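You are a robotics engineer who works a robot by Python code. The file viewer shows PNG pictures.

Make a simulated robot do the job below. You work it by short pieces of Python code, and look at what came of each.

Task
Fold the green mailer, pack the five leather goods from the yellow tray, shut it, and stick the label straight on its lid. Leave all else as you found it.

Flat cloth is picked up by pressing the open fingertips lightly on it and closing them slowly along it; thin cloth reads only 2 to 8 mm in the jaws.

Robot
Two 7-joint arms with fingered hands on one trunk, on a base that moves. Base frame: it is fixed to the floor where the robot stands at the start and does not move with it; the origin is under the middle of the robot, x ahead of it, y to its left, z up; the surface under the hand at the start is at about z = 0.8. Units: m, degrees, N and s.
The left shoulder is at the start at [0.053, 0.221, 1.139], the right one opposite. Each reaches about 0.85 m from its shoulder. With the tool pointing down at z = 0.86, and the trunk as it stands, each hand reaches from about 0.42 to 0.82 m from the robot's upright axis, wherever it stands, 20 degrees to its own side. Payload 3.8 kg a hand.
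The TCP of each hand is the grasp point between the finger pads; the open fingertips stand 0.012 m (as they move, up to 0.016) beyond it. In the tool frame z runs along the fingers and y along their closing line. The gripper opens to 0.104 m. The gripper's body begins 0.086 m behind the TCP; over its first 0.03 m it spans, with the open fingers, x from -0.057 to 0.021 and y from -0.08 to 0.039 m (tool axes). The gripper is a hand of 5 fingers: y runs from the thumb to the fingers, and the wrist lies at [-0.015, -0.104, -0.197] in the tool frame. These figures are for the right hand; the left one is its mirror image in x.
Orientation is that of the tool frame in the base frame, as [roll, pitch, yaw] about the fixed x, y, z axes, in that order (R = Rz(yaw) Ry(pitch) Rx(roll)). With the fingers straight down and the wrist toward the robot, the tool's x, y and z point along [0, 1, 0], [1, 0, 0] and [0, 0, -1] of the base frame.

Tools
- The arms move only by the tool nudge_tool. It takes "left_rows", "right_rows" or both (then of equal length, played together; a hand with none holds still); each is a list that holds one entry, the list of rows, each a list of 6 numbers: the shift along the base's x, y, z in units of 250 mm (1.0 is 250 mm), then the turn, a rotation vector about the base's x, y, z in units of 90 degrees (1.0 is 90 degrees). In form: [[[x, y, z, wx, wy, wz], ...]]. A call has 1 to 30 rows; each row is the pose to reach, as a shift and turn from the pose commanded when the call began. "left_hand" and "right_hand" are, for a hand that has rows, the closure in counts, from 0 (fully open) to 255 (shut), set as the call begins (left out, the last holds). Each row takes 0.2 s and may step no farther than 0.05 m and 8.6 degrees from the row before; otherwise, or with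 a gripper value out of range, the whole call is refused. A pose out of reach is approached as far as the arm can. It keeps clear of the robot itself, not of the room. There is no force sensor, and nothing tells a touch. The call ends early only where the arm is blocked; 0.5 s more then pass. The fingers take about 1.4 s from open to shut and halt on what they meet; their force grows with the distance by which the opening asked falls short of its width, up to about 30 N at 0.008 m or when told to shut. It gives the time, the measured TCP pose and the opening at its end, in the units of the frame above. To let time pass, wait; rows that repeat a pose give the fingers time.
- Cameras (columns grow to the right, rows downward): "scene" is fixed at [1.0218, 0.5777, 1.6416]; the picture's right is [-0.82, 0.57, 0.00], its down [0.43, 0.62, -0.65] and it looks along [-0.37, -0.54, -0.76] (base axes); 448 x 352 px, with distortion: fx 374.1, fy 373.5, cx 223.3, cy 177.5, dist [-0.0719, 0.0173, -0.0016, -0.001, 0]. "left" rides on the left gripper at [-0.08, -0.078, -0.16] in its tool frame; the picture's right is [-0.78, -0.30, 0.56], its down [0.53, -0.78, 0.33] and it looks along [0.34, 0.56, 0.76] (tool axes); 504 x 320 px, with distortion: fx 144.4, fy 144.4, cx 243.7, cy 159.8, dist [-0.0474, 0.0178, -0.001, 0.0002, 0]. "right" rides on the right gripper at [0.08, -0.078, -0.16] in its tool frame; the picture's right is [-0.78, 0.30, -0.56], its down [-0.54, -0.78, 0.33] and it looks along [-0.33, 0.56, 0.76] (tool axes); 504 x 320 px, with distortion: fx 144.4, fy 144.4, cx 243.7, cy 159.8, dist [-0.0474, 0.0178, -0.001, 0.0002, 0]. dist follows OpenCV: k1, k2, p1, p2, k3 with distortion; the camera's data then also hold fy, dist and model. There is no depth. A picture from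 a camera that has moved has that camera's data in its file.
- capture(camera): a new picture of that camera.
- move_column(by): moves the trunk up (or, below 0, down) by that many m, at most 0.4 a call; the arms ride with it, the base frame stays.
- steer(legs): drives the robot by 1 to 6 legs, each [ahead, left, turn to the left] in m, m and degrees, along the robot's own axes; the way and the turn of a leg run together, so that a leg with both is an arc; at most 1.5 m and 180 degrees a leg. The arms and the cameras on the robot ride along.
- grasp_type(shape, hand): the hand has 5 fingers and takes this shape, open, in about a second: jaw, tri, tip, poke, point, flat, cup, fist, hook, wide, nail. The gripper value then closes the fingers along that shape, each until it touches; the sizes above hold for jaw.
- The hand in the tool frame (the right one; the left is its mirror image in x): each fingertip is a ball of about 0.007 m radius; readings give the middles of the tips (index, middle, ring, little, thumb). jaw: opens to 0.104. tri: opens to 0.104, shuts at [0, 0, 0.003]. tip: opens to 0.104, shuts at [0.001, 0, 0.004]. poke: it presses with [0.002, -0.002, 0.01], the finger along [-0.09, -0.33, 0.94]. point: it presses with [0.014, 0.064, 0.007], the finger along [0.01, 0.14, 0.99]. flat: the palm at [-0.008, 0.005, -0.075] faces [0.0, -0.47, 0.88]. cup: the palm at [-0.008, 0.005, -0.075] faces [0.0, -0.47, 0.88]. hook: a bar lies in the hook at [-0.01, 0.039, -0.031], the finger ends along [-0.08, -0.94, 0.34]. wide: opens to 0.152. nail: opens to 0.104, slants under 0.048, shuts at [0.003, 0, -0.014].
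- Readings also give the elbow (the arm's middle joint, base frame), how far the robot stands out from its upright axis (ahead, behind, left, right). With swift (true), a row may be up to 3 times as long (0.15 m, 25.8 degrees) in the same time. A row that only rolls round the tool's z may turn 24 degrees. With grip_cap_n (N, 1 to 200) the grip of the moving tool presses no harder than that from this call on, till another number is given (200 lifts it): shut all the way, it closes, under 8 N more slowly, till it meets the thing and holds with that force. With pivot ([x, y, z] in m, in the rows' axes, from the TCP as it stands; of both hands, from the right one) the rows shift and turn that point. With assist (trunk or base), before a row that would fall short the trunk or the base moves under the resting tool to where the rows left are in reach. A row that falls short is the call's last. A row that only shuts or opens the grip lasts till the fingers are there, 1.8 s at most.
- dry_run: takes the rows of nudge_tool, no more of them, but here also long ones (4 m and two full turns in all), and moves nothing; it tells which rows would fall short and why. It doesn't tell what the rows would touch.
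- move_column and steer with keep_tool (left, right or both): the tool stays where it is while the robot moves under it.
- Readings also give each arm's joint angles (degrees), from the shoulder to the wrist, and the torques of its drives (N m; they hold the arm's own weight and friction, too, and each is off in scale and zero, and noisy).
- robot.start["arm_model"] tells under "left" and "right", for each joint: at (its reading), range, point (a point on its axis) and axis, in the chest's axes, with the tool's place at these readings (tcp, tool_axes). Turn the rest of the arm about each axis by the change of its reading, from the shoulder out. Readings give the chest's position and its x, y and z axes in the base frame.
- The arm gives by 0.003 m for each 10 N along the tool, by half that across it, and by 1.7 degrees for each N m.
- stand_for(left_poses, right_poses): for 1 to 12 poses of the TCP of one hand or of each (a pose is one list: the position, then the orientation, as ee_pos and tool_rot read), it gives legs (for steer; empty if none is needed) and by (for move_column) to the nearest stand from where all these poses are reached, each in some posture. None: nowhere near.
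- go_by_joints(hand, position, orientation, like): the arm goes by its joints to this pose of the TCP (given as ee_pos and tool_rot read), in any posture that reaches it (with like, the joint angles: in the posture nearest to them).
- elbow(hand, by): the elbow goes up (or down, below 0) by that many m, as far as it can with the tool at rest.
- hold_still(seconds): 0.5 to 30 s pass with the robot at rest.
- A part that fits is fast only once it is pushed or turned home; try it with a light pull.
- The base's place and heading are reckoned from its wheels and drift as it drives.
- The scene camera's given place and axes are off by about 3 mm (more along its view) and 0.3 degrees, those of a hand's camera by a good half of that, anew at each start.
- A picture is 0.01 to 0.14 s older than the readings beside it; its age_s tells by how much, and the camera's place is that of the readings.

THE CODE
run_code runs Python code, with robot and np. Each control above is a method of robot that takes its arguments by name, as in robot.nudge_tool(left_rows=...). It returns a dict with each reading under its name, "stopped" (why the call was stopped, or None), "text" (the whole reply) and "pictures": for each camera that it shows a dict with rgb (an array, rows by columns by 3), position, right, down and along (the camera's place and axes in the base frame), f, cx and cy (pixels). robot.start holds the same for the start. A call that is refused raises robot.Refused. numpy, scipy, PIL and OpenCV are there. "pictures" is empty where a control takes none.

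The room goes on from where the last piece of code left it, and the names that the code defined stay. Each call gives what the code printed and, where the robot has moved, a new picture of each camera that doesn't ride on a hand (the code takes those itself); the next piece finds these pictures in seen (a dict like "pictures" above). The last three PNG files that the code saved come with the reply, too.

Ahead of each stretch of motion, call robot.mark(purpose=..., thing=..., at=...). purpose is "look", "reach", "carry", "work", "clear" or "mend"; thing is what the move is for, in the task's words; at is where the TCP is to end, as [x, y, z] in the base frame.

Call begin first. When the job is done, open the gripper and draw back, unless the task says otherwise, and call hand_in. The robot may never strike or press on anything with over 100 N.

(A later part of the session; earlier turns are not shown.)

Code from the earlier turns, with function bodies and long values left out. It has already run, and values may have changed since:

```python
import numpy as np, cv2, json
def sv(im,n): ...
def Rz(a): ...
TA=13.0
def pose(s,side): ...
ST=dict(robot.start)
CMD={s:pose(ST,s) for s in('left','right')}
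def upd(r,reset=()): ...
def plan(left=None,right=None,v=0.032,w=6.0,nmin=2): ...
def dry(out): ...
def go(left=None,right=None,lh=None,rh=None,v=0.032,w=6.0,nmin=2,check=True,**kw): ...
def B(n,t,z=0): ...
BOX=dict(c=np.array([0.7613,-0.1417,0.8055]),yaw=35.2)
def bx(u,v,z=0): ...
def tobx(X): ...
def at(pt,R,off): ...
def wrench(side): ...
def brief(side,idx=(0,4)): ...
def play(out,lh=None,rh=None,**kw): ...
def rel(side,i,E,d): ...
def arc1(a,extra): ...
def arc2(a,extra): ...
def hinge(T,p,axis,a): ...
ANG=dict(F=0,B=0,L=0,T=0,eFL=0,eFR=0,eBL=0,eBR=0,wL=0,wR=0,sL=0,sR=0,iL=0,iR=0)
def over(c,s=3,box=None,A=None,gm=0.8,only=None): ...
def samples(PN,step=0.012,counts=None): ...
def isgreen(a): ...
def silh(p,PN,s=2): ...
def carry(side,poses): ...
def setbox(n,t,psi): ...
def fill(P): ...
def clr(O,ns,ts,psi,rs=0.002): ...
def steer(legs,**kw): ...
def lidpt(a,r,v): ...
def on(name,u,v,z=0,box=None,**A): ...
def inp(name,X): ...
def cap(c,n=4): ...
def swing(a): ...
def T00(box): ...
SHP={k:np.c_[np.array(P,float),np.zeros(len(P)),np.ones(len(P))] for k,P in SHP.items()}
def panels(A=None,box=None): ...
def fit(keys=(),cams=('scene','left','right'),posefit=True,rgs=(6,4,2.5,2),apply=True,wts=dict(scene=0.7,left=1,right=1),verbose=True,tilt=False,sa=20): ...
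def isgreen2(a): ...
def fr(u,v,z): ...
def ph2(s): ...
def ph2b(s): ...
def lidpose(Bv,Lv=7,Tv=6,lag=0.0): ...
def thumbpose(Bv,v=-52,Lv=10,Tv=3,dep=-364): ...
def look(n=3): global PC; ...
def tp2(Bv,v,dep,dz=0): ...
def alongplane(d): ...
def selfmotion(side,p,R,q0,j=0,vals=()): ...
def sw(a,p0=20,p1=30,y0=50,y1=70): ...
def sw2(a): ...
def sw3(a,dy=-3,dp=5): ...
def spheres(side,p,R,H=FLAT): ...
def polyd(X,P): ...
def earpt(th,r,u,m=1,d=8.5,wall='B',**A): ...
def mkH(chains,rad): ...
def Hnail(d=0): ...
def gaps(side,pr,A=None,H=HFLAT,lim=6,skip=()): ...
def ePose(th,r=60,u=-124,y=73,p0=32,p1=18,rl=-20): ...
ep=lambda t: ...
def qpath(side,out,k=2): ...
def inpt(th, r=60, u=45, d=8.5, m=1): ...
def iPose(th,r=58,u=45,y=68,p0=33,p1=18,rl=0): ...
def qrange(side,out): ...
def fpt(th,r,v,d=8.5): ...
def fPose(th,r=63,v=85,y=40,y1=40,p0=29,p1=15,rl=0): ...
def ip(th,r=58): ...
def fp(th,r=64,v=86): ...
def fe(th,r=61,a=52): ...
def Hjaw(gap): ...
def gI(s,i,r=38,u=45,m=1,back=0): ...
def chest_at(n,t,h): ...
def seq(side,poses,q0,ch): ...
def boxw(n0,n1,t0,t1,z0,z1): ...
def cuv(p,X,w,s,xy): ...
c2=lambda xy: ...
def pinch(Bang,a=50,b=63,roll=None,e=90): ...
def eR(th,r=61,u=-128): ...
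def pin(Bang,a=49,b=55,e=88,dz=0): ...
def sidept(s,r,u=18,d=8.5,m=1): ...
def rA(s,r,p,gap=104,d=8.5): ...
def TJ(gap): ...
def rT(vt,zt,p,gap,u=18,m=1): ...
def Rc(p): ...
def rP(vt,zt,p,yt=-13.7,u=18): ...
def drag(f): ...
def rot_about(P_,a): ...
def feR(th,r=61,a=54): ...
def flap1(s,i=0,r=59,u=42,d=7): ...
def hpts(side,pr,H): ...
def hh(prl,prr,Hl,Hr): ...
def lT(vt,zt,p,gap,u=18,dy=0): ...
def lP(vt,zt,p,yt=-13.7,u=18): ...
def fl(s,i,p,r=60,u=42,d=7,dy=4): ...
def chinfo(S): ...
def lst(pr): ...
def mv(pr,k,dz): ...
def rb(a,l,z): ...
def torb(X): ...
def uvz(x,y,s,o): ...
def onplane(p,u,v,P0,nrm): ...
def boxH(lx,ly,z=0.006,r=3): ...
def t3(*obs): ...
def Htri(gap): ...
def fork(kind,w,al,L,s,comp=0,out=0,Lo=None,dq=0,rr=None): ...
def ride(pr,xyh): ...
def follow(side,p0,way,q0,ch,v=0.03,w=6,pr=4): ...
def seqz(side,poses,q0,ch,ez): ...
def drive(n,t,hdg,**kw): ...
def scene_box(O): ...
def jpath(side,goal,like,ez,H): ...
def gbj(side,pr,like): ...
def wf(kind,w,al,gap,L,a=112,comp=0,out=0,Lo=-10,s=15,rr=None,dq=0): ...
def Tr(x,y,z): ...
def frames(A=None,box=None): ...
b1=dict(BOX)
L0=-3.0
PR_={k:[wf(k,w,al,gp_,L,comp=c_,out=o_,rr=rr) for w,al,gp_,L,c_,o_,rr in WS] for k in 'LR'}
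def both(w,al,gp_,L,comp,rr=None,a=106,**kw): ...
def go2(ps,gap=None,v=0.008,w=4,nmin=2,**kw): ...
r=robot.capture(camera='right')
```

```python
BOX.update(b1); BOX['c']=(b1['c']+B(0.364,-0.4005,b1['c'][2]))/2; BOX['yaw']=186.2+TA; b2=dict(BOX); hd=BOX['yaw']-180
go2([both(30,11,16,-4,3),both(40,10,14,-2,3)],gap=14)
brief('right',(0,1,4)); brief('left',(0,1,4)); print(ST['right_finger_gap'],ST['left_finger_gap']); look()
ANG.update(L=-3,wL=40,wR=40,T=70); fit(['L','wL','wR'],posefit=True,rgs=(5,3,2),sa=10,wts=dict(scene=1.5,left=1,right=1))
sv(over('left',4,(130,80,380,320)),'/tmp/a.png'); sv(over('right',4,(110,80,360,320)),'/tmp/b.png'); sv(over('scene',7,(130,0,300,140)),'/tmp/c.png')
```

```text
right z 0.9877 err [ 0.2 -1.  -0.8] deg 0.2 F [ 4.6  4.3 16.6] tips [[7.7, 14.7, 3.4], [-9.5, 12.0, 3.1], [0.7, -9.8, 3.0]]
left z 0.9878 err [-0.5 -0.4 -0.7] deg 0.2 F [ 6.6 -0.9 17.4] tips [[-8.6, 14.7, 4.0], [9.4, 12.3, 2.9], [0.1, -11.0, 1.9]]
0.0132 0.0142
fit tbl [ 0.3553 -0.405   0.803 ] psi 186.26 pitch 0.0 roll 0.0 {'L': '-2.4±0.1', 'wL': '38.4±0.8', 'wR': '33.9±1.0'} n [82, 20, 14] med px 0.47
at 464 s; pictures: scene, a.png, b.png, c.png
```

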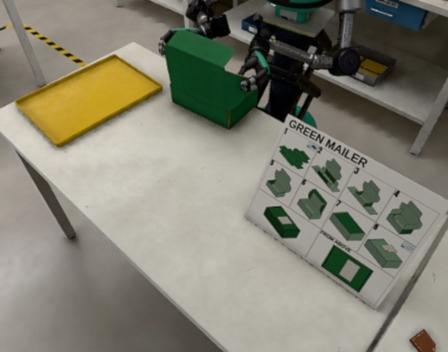

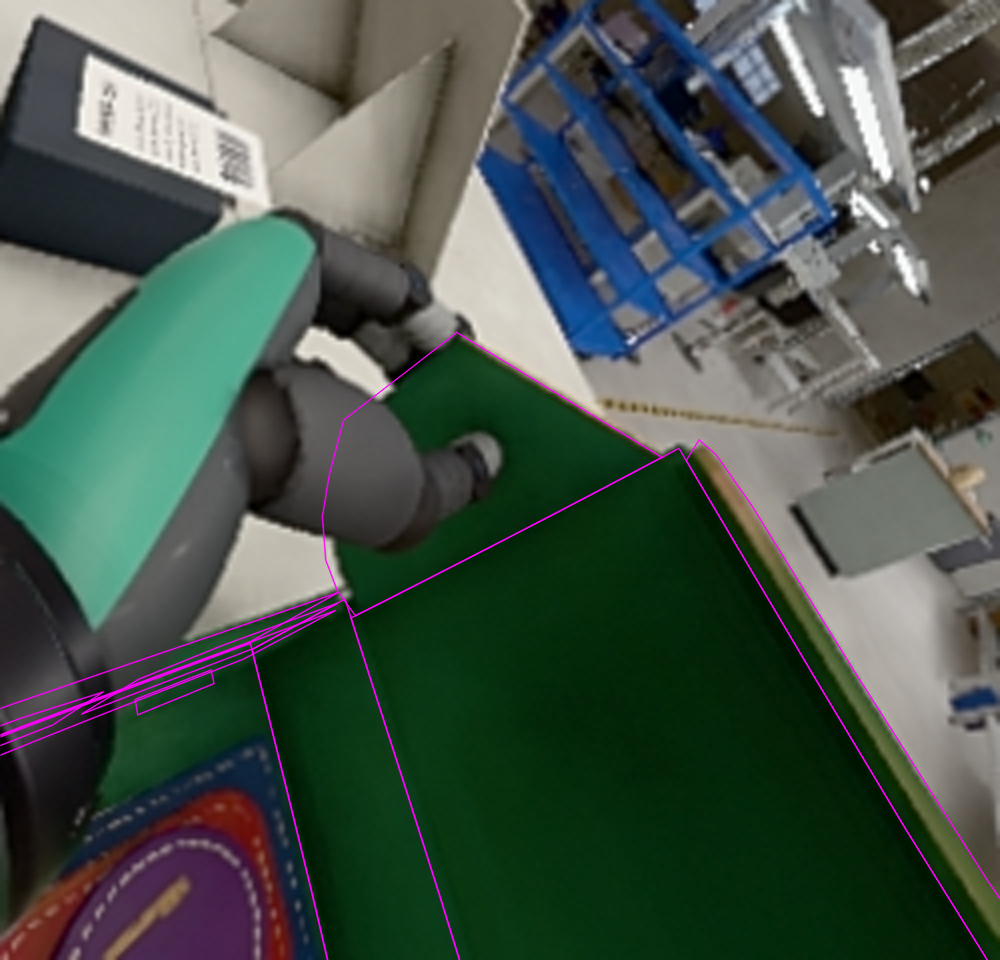

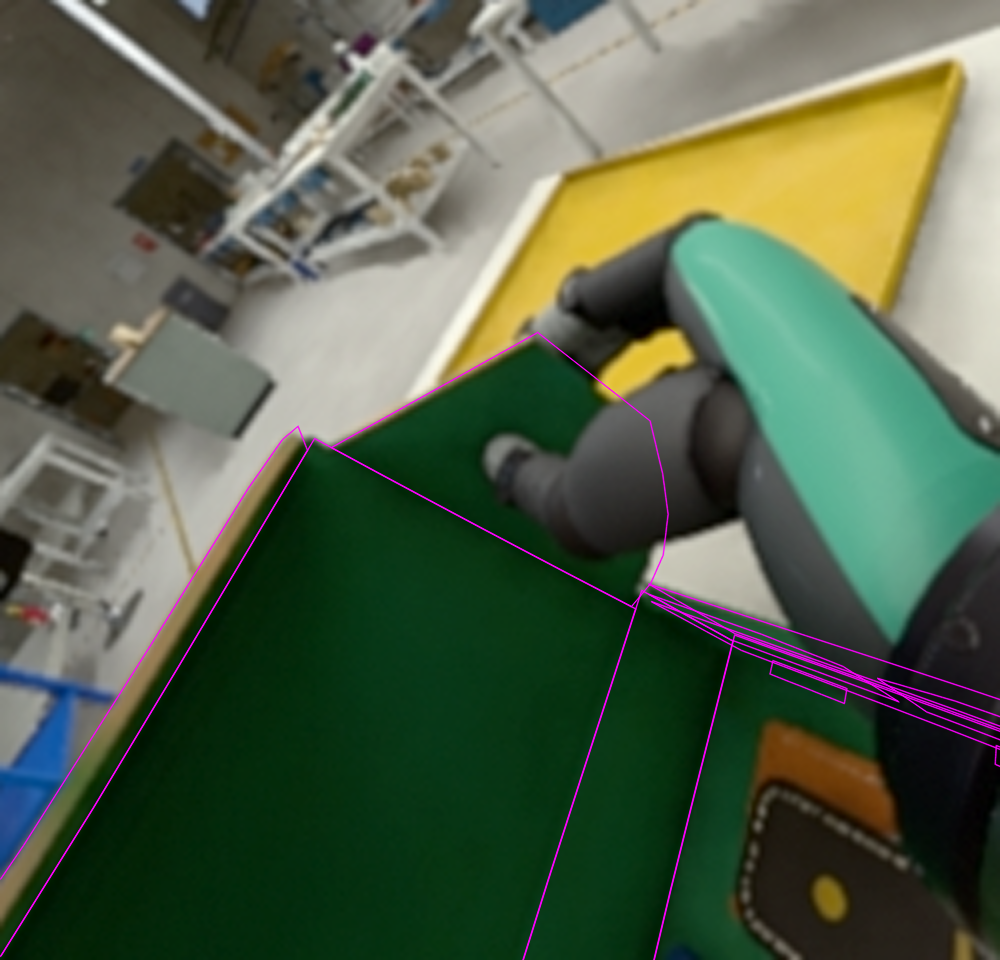

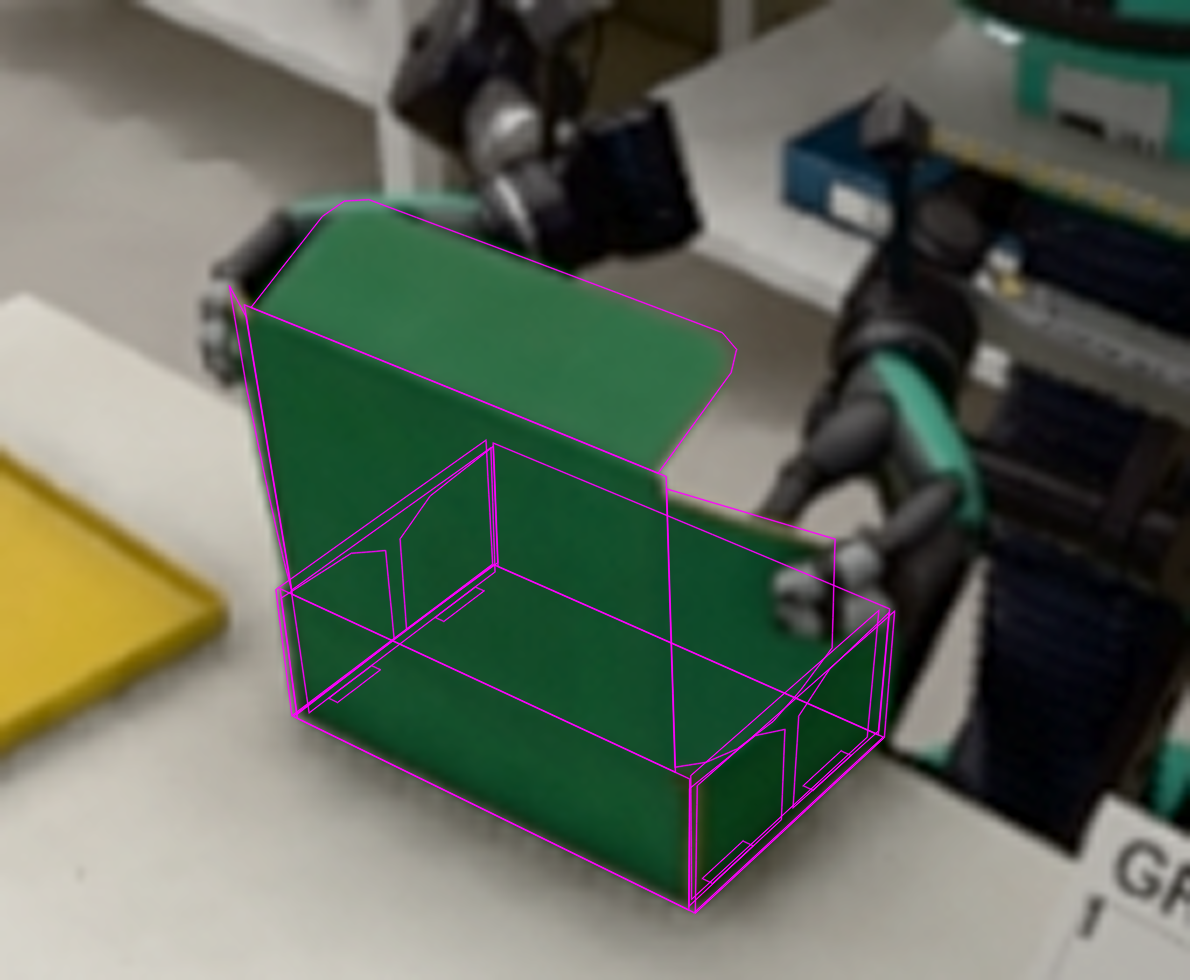

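```python
def tipsin(side,name):
    t,R=pose(ST,side); F=frames()[name]; out=[]
    for i in (0,1,4):
        X=t+R@np.array(ST[side+'_fingertips'][i]); out.append((np.linalg.inv(F)@np.r_[X,1])[:3])
    return np.array(out)
def wtips():
    for side,nm in (('right','wL'),('left','wR')):
        P=tipsin(side,nm); print(side,'a',(-P[:,0]-158).round(0),'r',(abs(P[:,1])-113).round(0),'d',P[:,2].round(1))
wtips(); hd=BOX['yaw']-180
for k,s in (('L','right'),('R','left')):
    print(tobx(pose(ST,s)[0]).round(0),[tobx(wf(k,w,al,gp_,L,a=106,comp=2,rr=rr)[0]).round(0) for w,al,gp_,L,rr in ((55,14,14,-4,58),(72,20,14,-4,56),(92,28,30,-2,52))])
```

```text
right a [111.  94. 105.] r [48. 48. 33.] d [-14.2 -10.2   5. ]
left a [112.  94. 104.] r [52. 52. 36.] d [-13.   -8.6   7.2]
[-62. 148. 185.] [array([-41., 140., 190.]), array([-32., 126., 191.]), array([-21., 102., 190.])]
[ -62. -152.  185.] [array([ -41., -140.,  190.]), array([ -32., -126.,  191.]), array([ -21., -102.,  190.])]
at 464 s; pictures: none, as the robot has not moved
```

```python
b3=dict(BOX)
go2([both(55,13,14,-5,2,rr=49,a=103),both(72,18,14,-5,3,rr=47.5,a=103)],v=0.007)
brief('right',(0,1,4)); brief('left',(0,1,4)); look()
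ANG.update(L=-5,wL=70,wR=70,T=70); fit(['L','wL','wR'],posefit=True,rgs=(5,3,2),sa=10,wts=dict(scene=1.5,left=1,right=1)); wtips()
sv(over('left',4,(130,80,380,320)),'/tmp/a.png'); sv(over('right',4,(110,80,360,320)),'/tmp/b.png'); sv(over('scene',7,(130,0,300,140)),'/tmp/c.png')
```

```text
right z 0.9905 err [ 1.6 -3.  -0.1] deg 0.6 F [ 2.5  6.9 15.7] tips [[9.2, 15.0, 4.5], [-9.2, 16.5, 5.0], [-0.6, -15.4, 3.2]]
left z 0.9901 err [-2.1  1.6 -0.5] deg 0.4 F [ 2.8 -4.5 17.3] tips [[-9.2, 16.0, 4.5], [8.9, 18.3, 5.2], [-0.2, -14.8, 2.6]]
fit tbl [ 0.3385 -0.4055  0.803 ] psi 185.49 pitch 0.0 roll 0.0 {'L': '-1.7±0.1', 'wL': '55.4±0.6', 'wR': '58.5±0.6'} n [89, 12, 11] med px 0.36
right a [115.  97. 107.] r [26. 29. 20.] d [-11.1 -11.2  19.1]
left a [114.  96. 107.] r [30. 32. 25.] d [-8.7 -9.7 22.2]
at 466 s; pictures: scene, a.png, b.png, c.png
```

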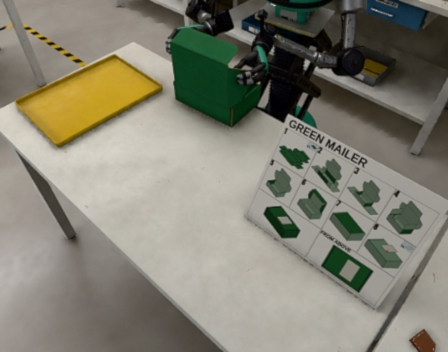

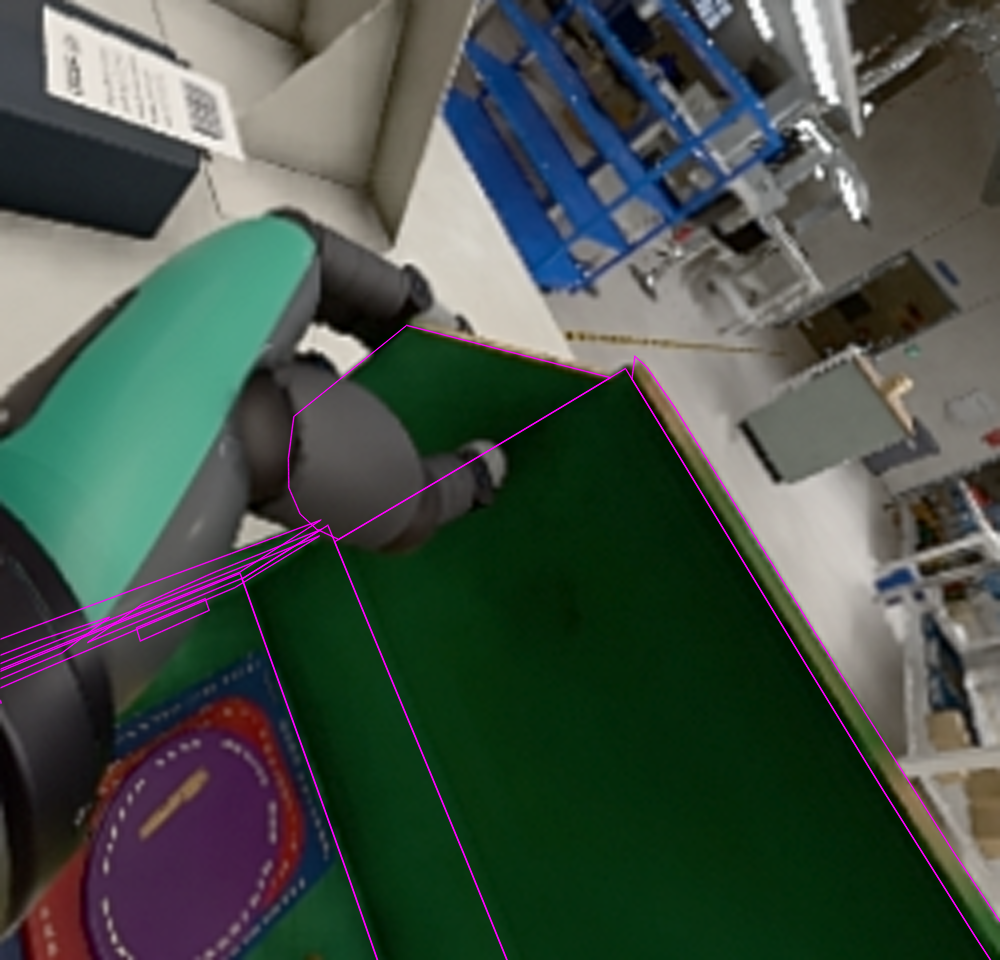

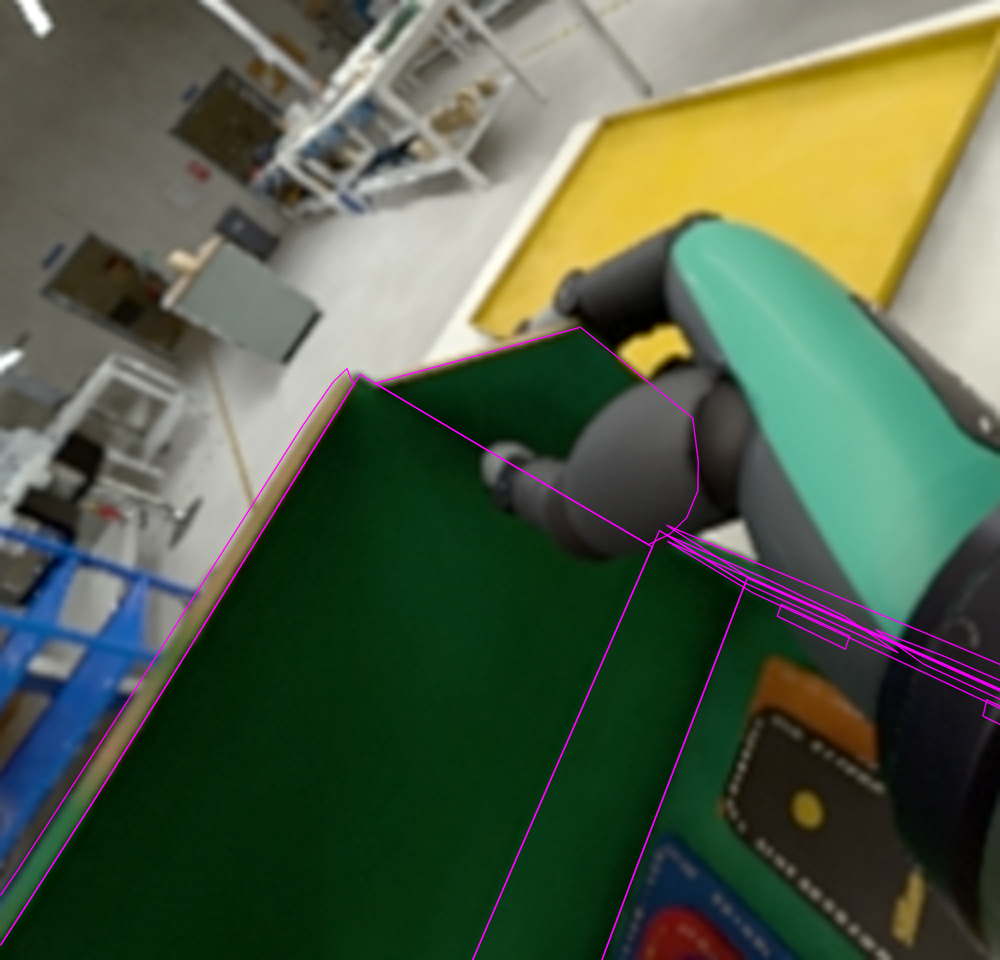

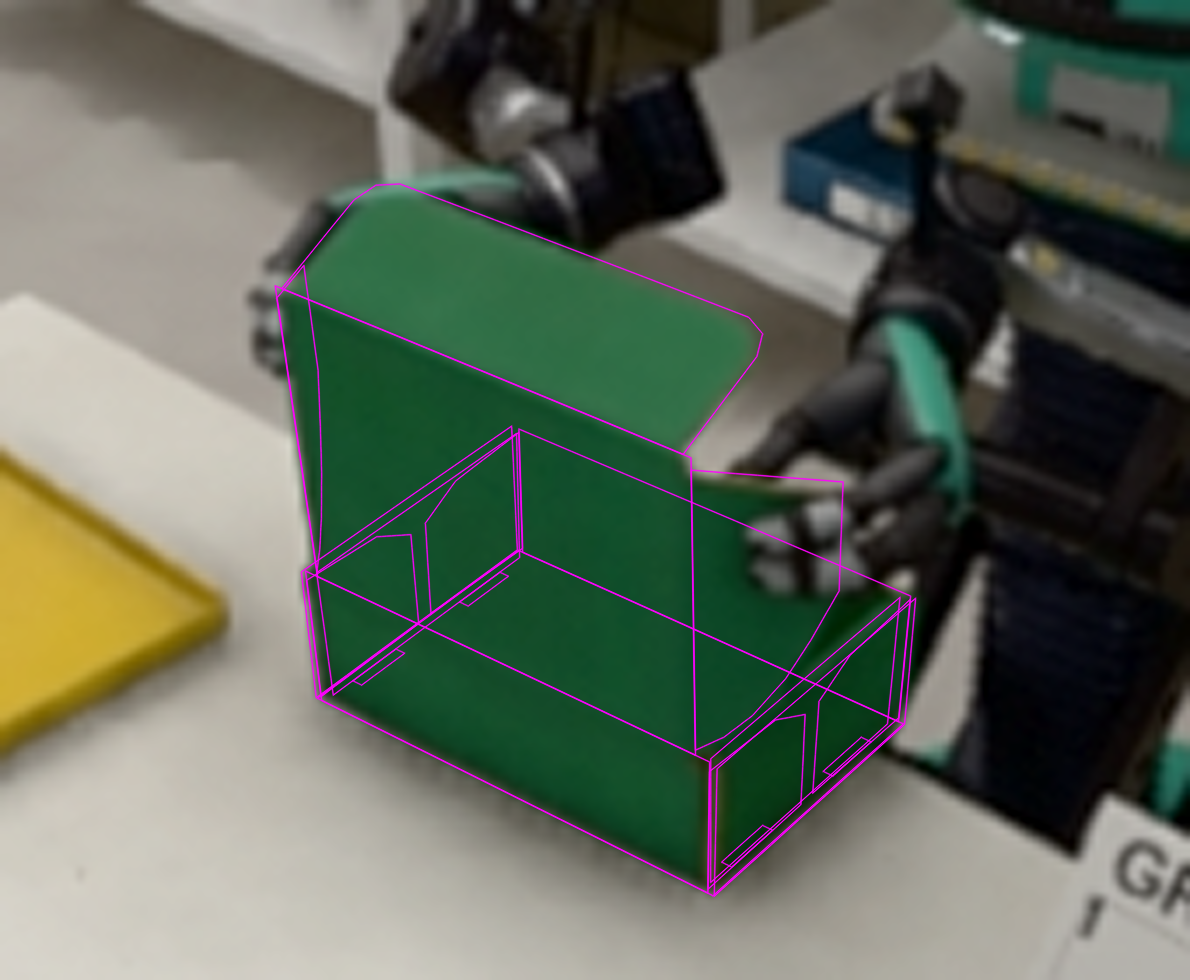

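```python
hd=BOX['yaw']-180; b4=dict(BOX)
def wp(kind,w,al,r,L,a=105,Lo=-10,dv=0,du=0):
    R=wf(kind,0,al,0,L,Lo=Lo)[1]; m=1 if kind=='L' else -1
    P=on('w'+kind,-158-a,m*(113+r),0,L=L,**{'w'+kind:w})+(bx(du,-m*dv)-bx(0,0))
    return at(P,R,np.array([0,0,0.0035]))
def bp(*a,**k): return {'right':wp('L',*a,**k),'left':wp('R',*a,**k)}
for w,al in ((72,17),(92,15)):
    p_=bp(w,al,28,-2); print(tobx(p_['right'][0]).round(0),tobx(p_['left'][0]).round(0),hh(p_['left'],p_['right'],Htri(3),Htri(3)))
print(tobx(pose(ST,'right')[0]).round(0),tobx(pose(ST,'left')[0]).round(0))
p1=bp(70,17,28,-2); p2=bp(94,15,28,-3,dv=1)
if dry(plan(right=[p1['right'],p2['right']],left=[p1['left'],p2['left']],v=0.005)):
    go2([p1],gap=0,nmin=4,grip_cap_n=9)
    brief('right',(0,1,4)); brief('left',(0,1,4)); print(ST['right_finger_gap'],ST['left_finger_gap']); look()
    ANG.update(wL=70,wR=70); fit(['L','wL','wR'],posefit=True,rgs=(5,3,2),sa=10,wts=dict(scene=1.5,left=1,right=1)); wtips()
    sv(over('left',4,(130,80,380,320)),'/tmp/a.png'); sv(over('right',4,(110,80,360,320)),'/tmp/b.png'); sv(over('scene',7,(130,0,300,140)),'/tmp/c.png')
```

```text
[-57. 125. 186.] [ -57. -125.  186.] (np.float64(81.6), 'P2.0', 'P2.0')
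[-56. 115. 186.] [ -56. -115.  186.] (np.float64(46.9), 'P2.0', 'P2.0')
[-61. 126. 188.] [ -56. -124.  187.]
dry(5 rows): every row is in reach
right z 0.9892 err [ 0.5 -1.4  0. ] deg 0.3 F [ 1.3  4.1 15.4] tips [[8.6, 12.3, 4.3], [-8.2, 16.5, 4.2], [0.8, -0.8, 0.3]]
left z 0.9894 err [-0.6  0.6  0.2] deg 0.1 F [ 4.1 -2.7 16.8] tips [[-9.7, 11.8, 4.1], [8.9, 14.2, 4.3], [-0.6, -1.4, 0.5]]
0.0088 0.0065
fit tbl [ 0.3383 -0.4058  0.803 ] psi 185.18 pitch 0.0 roll 0.0 {'L': '-0.2±0.1', 'wL': '60.9±0.6', 'wR': '60.8±0.8'} n [99, 13, 14] med px 0.30
right a [114.  97. 107.] r [25. 28. 27.] d [-11.3 -13.9   3. ]
left a [115.  96. 107.] r [27. 30. 29.] d [-10.5 -11.3   3.9]
at 468 s; pictures: scene, a.png, b.png, c.png
```

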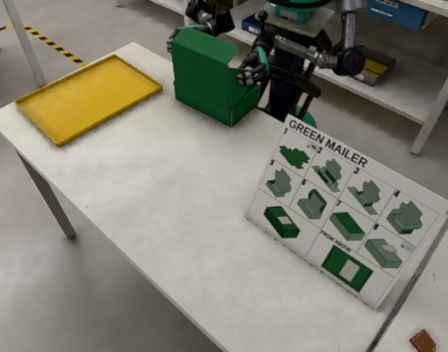

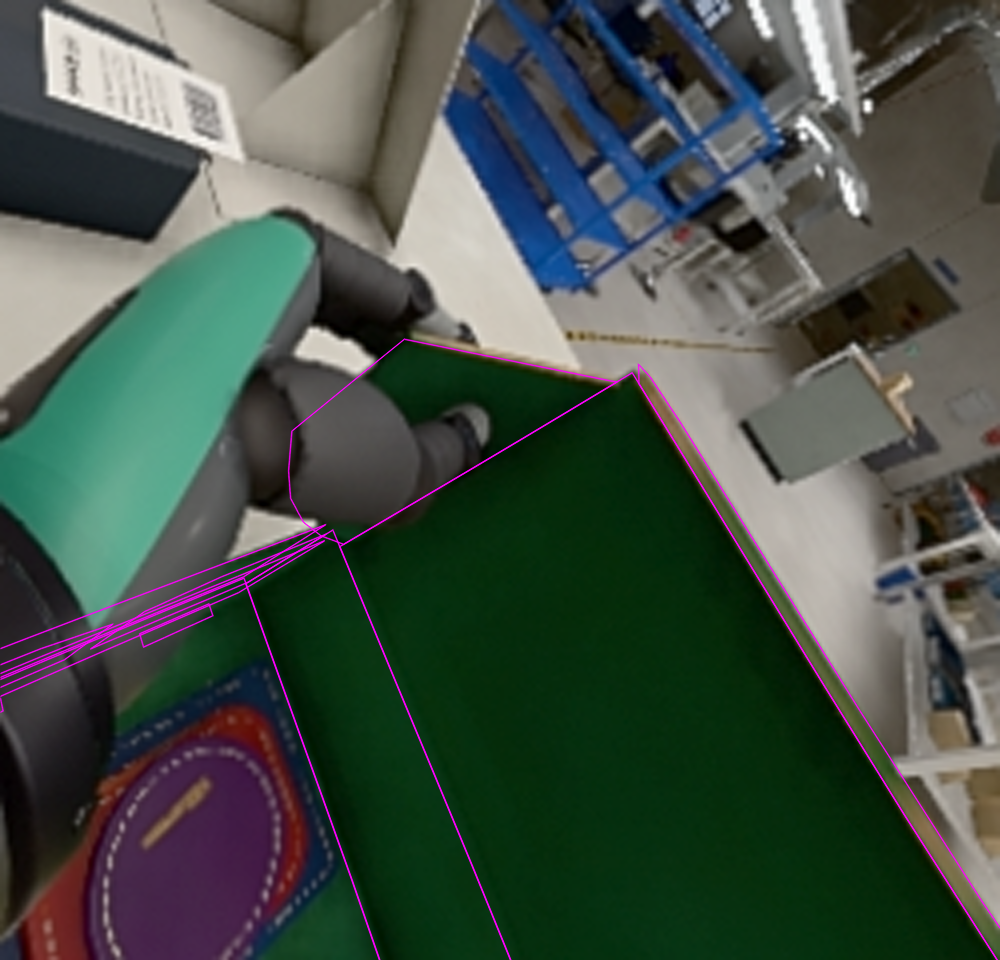

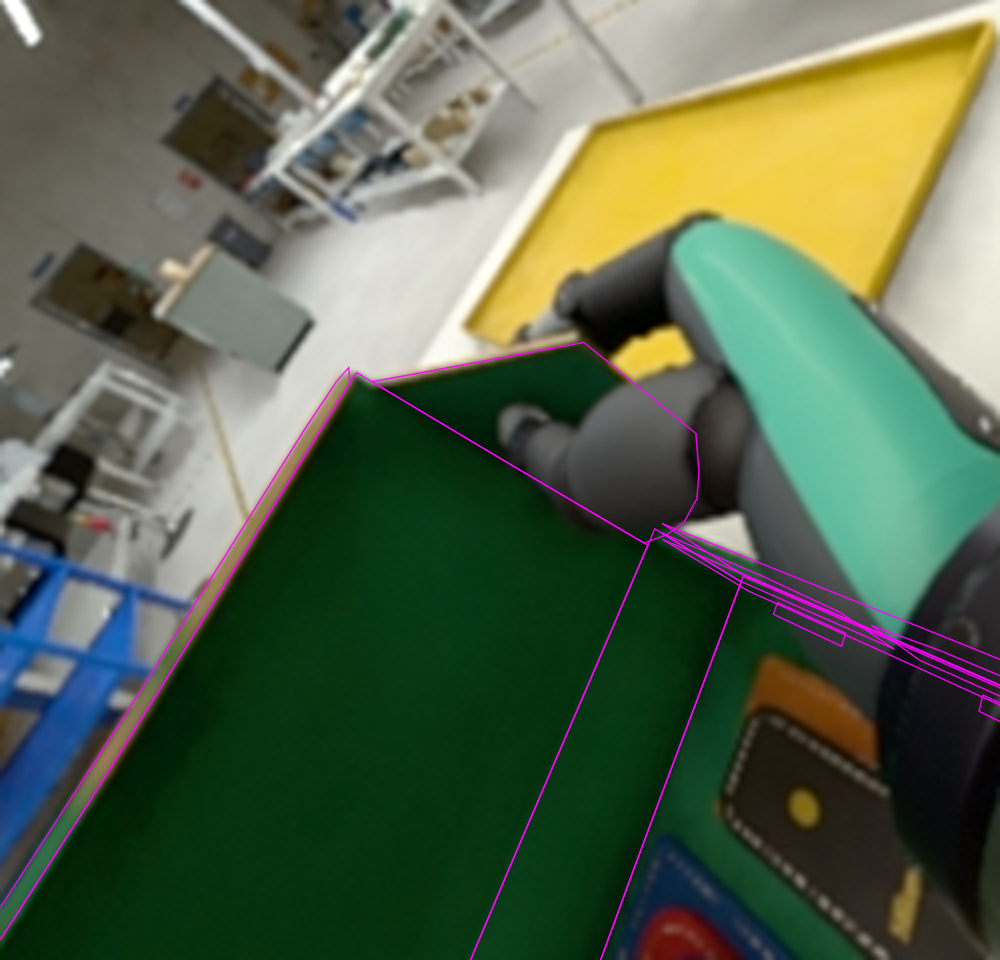

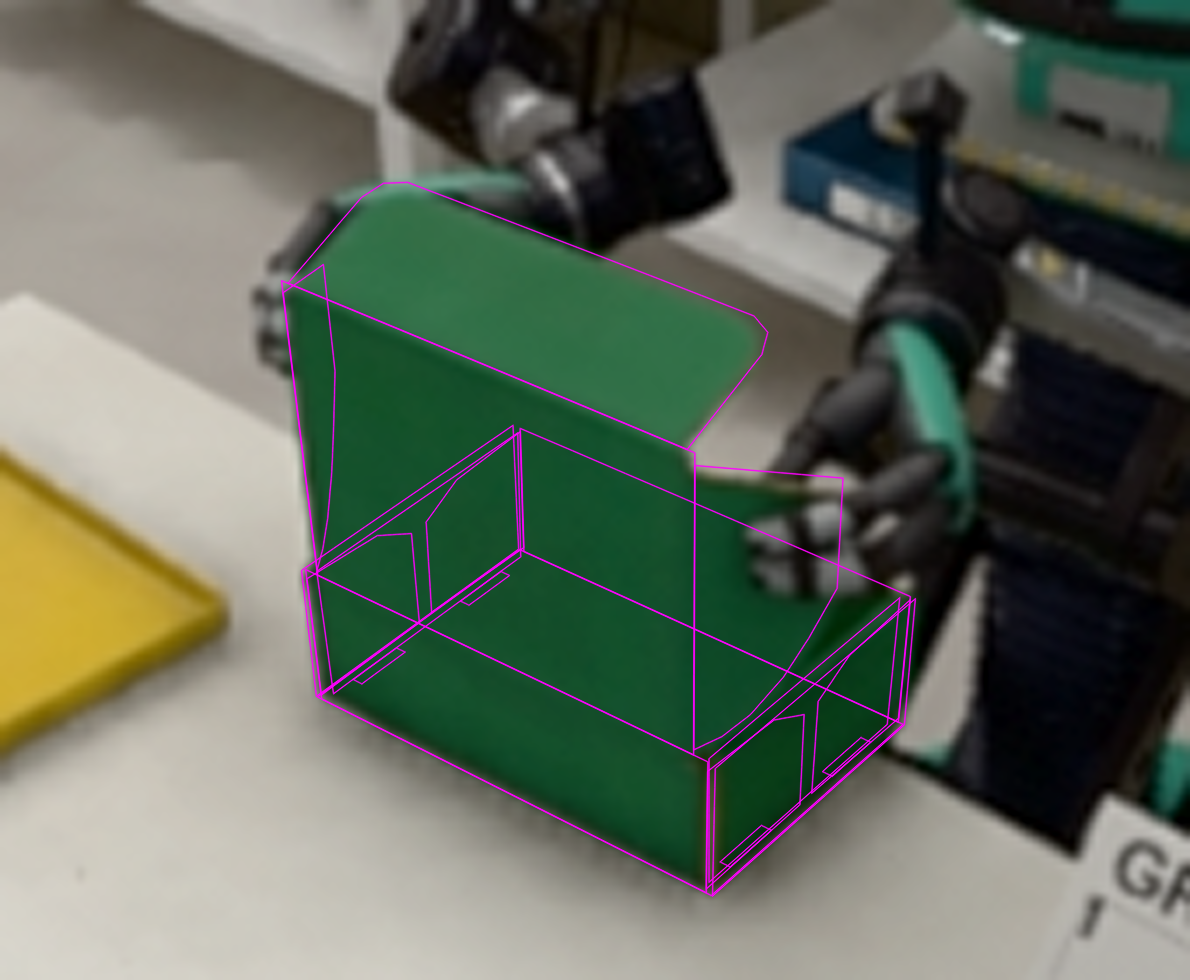

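```python
import inspect
look()
from PIL import Image
def save(im,name):
    if isinstance(im,np.ndarray): im=Image.fromarray(im)
    im.save(name)
save(over('scene',3),'s.png'); save(over('left',2.5),'l.png'); save(over('right',2.5),'r.png')
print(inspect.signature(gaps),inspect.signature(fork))
for s in ('left','right'): brief(s,(0,1,4)); print(ST[s+'_joints'] if s+'_joints' in ST else [k for k in ST])
```

```text
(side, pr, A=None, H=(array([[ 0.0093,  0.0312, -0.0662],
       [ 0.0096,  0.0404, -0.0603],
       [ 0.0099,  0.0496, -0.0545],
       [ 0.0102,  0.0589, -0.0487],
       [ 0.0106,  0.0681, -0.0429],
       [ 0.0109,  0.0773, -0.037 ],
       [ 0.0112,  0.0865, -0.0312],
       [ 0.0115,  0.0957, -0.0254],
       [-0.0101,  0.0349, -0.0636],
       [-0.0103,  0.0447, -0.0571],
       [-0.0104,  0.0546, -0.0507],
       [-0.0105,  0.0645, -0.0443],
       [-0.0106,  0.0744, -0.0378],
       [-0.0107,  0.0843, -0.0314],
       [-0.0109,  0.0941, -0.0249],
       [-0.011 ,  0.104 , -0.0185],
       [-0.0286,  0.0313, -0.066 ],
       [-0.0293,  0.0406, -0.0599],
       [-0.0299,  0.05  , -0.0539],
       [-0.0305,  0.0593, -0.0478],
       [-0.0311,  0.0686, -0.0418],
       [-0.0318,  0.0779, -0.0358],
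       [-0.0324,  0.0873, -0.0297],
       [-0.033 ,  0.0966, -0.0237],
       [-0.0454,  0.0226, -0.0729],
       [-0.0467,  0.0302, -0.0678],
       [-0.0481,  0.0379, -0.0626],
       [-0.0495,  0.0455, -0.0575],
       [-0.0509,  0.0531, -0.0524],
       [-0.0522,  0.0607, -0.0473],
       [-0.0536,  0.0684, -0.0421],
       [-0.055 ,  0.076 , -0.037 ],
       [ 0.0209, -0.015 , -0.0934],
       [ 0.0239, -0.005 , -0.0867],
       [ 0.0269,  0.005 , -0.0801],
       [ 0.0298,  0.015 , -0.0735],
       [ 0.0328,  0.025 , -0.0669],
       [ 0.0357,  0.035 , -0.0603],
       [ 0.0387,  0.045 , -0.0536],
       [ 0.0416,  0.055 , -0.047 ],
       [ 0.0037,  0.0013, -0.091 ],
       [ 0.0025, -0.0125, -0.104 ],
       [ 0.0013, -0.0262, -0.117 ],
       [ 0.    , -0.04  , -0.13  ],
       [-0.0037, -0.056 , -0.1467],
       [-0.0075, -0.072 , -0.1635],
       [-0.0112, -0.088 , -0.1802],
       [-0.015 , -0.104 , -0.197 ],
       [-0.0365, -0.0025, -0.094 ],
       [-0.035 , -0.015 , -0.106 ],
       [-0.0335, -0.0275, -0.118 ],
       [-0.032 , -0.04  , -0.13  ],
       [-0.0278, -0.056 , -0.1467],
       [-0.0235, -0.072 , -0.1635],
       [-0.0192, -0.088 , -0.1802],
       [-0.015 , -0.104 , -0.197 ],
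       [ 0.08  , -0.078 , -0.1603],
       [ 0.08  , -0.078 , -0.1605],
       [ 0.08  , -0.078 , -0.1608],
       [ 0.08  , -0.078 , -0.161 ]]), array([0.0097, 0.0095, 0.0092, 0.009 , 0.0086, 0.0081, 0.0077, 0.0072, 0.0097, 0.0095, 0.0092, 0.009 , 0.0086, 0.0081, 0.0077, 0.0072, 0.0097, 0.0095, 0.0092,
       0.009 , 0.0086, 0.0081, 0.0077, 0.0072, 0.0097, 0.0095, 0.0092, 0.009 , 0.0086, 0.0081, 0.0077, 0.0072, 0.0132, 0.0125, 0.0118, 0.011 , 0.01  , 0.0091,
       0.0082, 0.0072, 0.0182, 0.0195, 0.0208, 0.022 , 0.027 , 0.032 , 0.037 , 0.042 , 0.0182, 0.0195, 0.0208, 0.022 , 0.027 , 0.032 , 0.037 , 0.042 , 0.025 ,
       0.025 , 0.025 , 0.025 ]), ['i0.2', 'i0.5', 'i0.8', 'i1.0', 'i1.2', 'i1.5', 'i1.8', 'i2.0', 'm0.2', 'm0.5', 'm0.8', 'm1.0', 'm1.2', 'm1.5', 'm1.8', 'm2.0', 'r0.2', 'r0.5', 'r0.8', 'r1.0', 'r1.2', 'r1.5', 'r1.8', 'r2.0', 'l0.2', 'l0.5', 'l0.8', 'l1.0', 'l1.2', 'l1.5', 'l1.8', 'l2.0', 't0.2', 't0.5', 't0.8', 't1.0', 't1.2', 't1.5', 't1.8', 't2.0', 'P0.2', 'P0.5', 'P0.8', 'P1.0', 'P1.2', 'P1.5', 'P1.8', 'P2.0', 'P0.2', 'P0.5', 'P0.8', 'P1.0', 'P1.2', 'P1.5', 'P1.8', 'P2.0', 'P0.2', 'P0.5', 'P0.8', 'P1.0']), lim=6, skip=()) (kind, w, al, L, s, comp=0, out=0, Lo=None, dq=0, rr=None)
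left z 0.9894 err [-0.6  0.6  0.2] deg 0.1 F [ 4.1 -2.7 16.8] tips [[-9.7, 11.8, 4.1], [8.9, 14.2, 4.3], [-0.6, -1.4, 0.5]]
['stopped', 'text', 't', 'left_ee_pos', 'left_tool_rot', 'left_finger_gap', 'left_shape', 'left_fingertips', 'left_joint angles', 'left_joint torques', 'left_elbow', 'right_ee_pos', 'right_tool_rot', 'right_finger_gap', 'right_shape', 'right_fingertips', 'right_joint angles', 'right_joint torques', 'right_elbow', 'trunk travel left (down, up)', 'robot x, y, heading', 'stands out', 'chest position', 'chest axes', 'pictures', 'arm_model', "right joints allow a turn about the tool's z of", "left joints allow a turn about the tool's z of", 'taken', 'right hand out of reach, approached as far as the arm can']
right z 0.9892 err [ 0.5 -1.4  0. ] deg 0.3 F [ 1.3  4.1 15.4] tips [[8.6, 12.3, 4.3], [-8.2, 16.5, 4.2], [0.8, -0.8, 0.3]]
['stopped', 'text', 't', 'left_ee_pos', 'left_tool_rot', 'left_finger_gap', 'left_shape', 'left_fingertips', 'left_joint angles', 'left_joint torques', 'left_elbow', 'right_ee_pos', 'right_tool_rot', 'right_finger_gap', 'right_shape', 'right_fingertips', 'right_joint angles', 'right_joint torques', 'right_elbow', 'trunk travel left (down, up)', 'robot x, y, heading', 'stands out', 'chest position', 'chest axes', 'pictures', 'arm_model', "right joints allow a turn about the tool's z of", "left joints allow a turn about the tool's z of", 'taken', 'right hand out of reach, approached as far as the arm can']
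at 468 s; pictures: s.png, l.png, r.png
```

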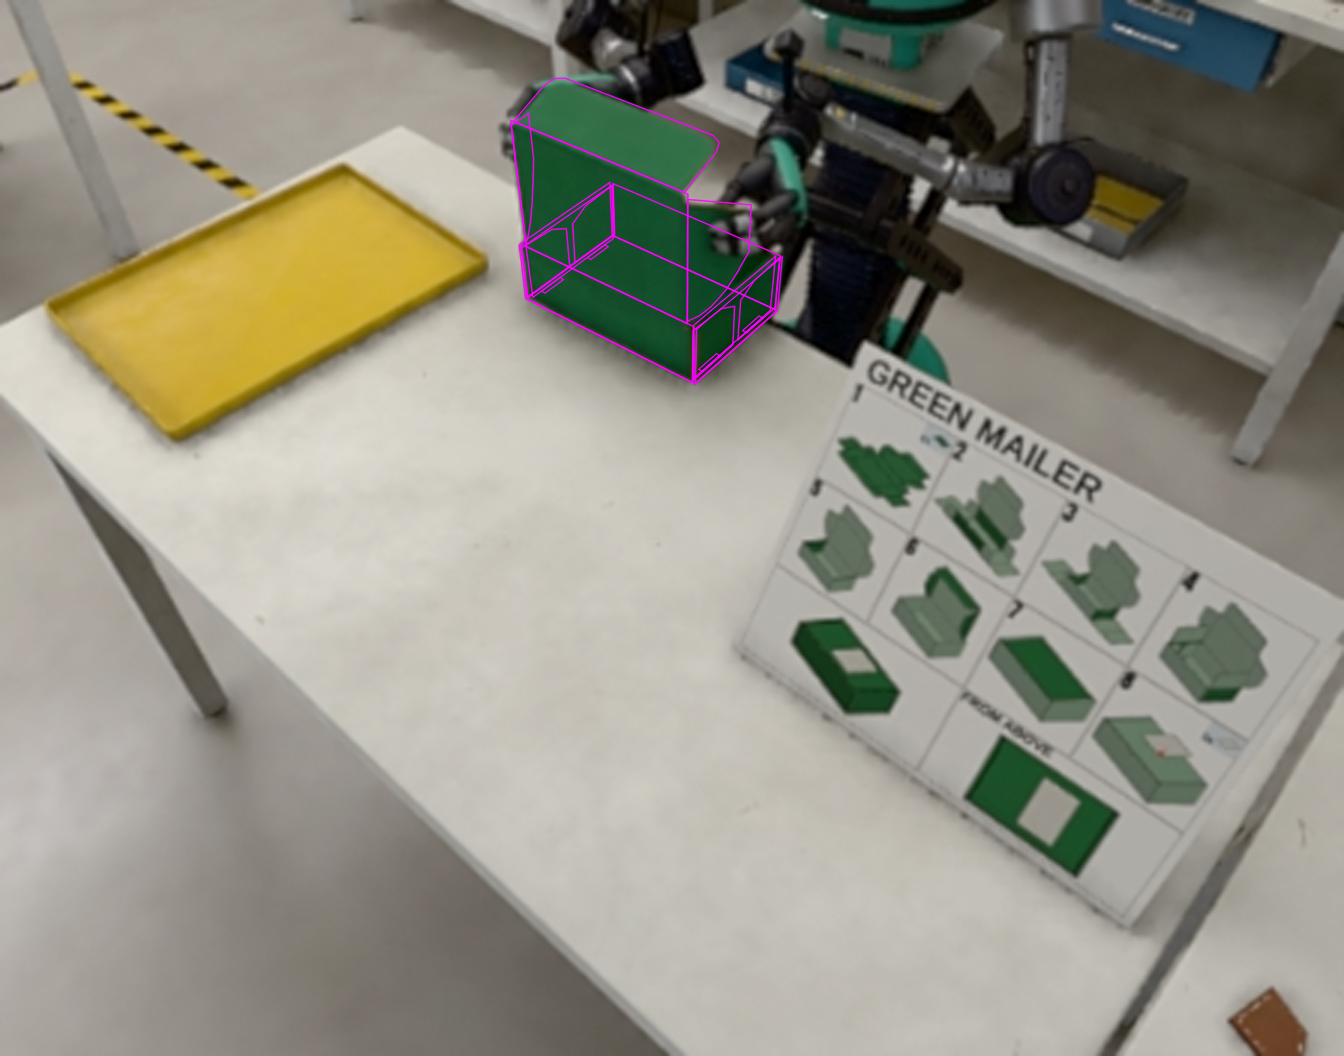

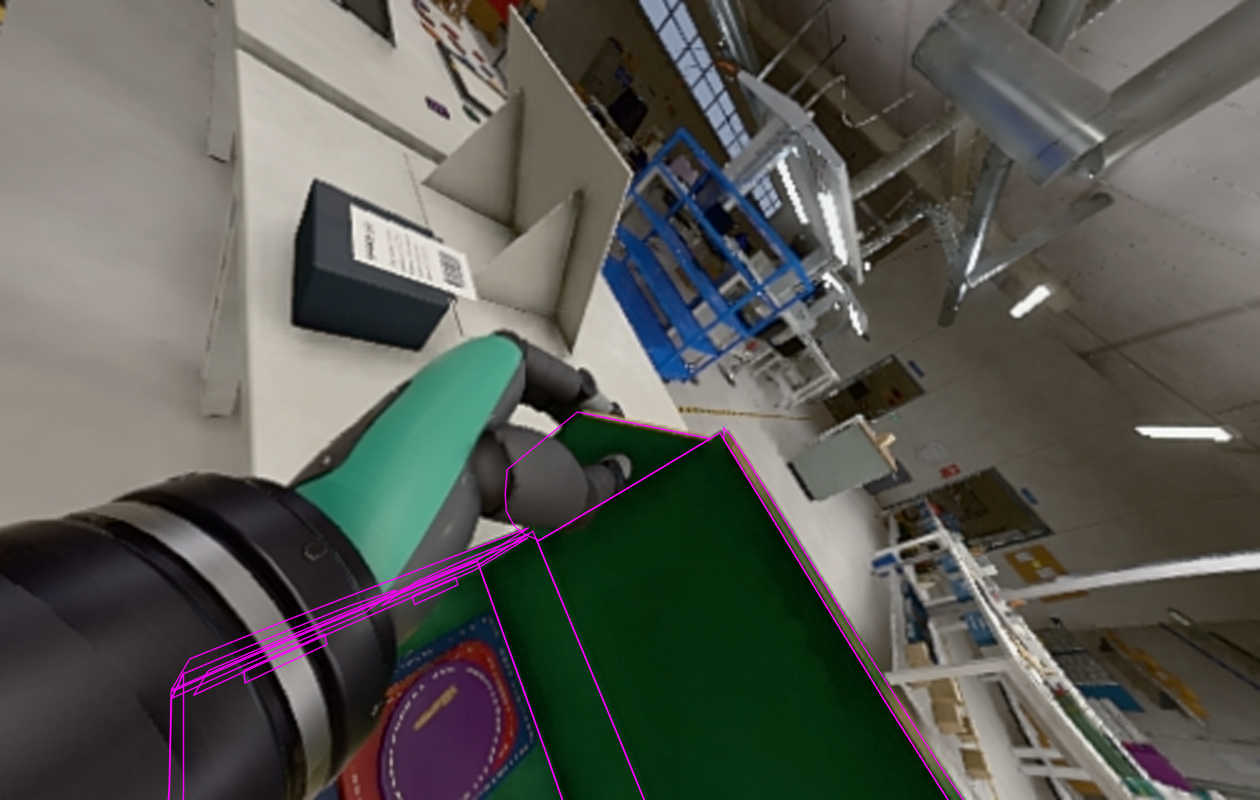

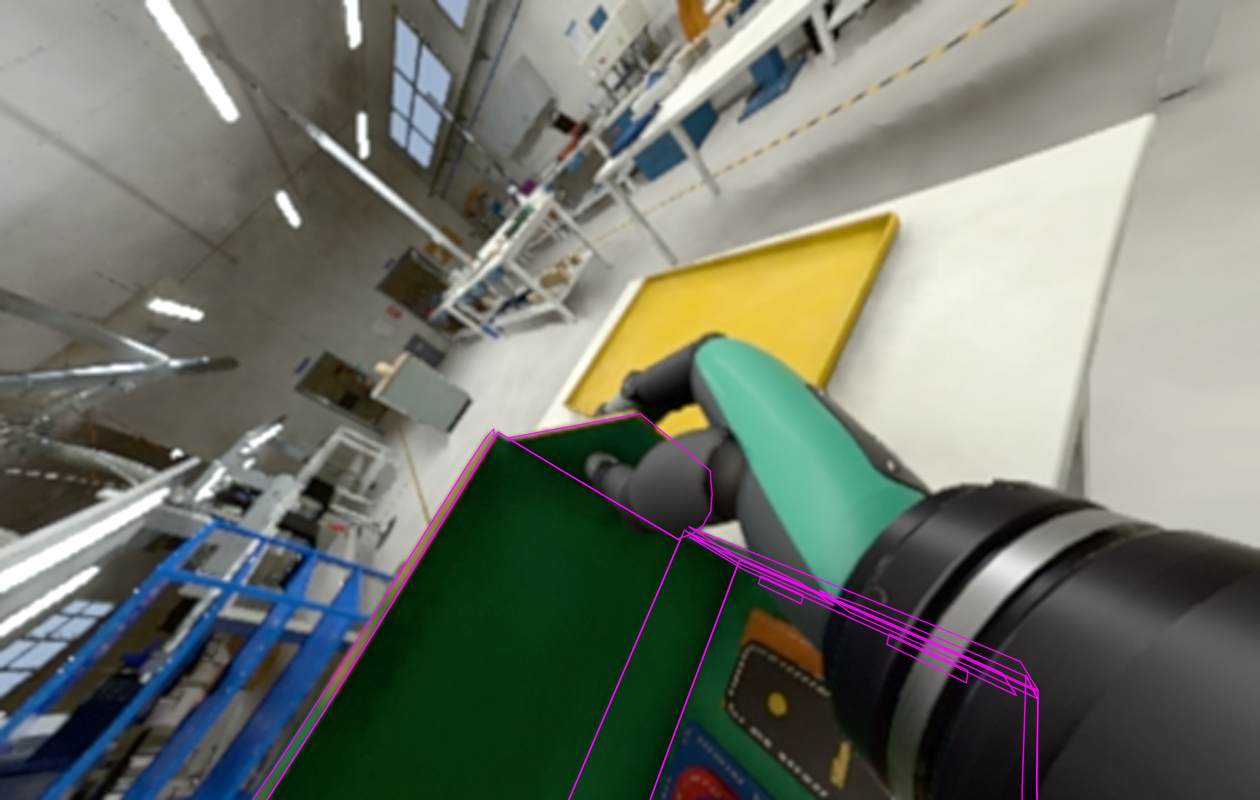

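```python
hd=BOX['yaw']-180
wtips()
for s in('left','right'):
    t,R=pose(ST,s); print(s,tobx(t).round(1),(Rz(BOX['yaw']).T@R).round(2).tolist(),np.round(ST[s+'_joint angles']))
print(tobx(bp(70,17,28,-2)['right'][0]), tobx(CMD['right'][0]),tobx(CMD['left'][0]))
H=Htri(2)
for w,al,dv in[(75,17,3),(85,17,5),(94,17,7),(94,15,7),(94,20,7),(98,20,7)]:
    P=bp(w,al,28,0,dv=dv)
    print(w,al,dv,tobx(P['right'][0]).round(1),hh(P['left'],P['right'],H,H),gaps('right',P['right'],{**ANG,'wL':w,'wR':w},H=H))
print(SHP['wL'][:,:2],SHP['T'][:,:2])
```

```text
right a [114.  97. 107.] r [25. 28. 27.] d [-11.3 -13.9   3. ]
left a [115.  96. 107.] r [27. 30. 29.] d [-10.5 -11.3   3.9]
left [ -57.  -127.   186.4] [[0.18, -0.28, -0.94], [0.0, -0.96, 0.29], [-0.98, -0.05, -0.18]] [ 32.  25. -42. 118. -35. -78. 148.]
right [-58.6 126.5 186.2] [[-0.19, -0.29, -0.94], [-0.0, 0.95, -0.3], [0.98, -0.05, -0.18]] [ 37.  28. -48. 118. -35. -87. 154.]
[-57.6964 125.5999 186.1547] [-58.6304 124.9838 186.1547] [ -57.3015 -126.2124  186.1547]
75 17 3 [-53.3 120.3 185.3] (np.float64(72.8), 'P2.0', 'P2.0') {'wL': '-4@r2.0'}
85 17 5 [-52.4 113.5 185.3] (np.float64(59.2), 'P2.0', 'P2.0') {'wL': '-4@m3.0'}
94 17 7 [-52.4 107.1 185.3] (np.float64(46.4), 'P2.0', 'P2.0') {'wL': '-7@i3.0'}
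94 15 7 [-52.4 107.  185.4] (np.float64(31.0), 'P2.0', 'P2.0') {'wL': '-7@i3.0'}
94 20 7 [-52.4 107.2 185.3] (np.float64(69.8), 'P2.0', 'P2.0') {'wL': '-7@i3.0'}
98 20 7 [-52.6 105.3 185.3] (np.float64(65.9), 'P2.0', 'P2.0') {'wL': '-7@i3.0'}
[[-161.   113. ]
 [-164.   127. ]
 [-172.   141. ]
 [-188.   157. ]
 [-206.   169. ]
 [-229.   182. ]
 [-285.5  182. ]
 [-310.   113. ]] [[-316.   111. ]
 [-371.   111. ]
 [-382.   106.5]
 [-387.    96. ]
 [-387.   -96. ]
 [-382.  -106.5]
 [-371.  -111. ]
 [-316.  -111. ]]
at 468 s; pictures: none, as the robot has not moved
```

```python
ps=[bp(78,17,28,0,dv=2),bp(86,17,28,1,dv=4),bp(94,17,28,3,dv=6)]
out=plan([p_['left'] for p_ in ps],[p_['right'] for p_ in ps],0.004,4,2)
if dry(out):
    robot.mark(purpose='work',thing='side wings of the mailer lid',at=lst(ps[-1]['right'][0]))
    play(out)
    look()
    ANG.update(wL=90,wR=90,L=3)
    fit(['L','wL','wR'],wts=dict(scene=1.5,left=1,right=1))
    wtips()
    for s in ('left','right'): brief(s,(0,1,4))
    save(over('scene',5,(150,10,290,140)),'s.png'); save(over('left',4,(100,110,400,320)),'l.png'); save(over('right',4,(100,110,400,320)),'r.png')
```

```text
dry(7 rows): every row is in reach
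Traceback (most recent call last):
  File "code248", line 4, in <module>
    robot.mark(purpose='work',thing='side wings of the mailer lid',at=lst(ps[-1]['right'][0]))
                                                                      ~~~^^^^^^^^^^^^^^^^^^^^
  File "code171", line 5, in lst
    def lst(pr): return list(map(float,pr[0]))+list(map(float,Rot.from_matrix(pr[1]).as_euler('xyz',degrees=True)))
                             ~~~^^^^^^^^^^^^^
TypeError: 'numpy.float64' object is not iterable
at 468 s; pictures: scene
```

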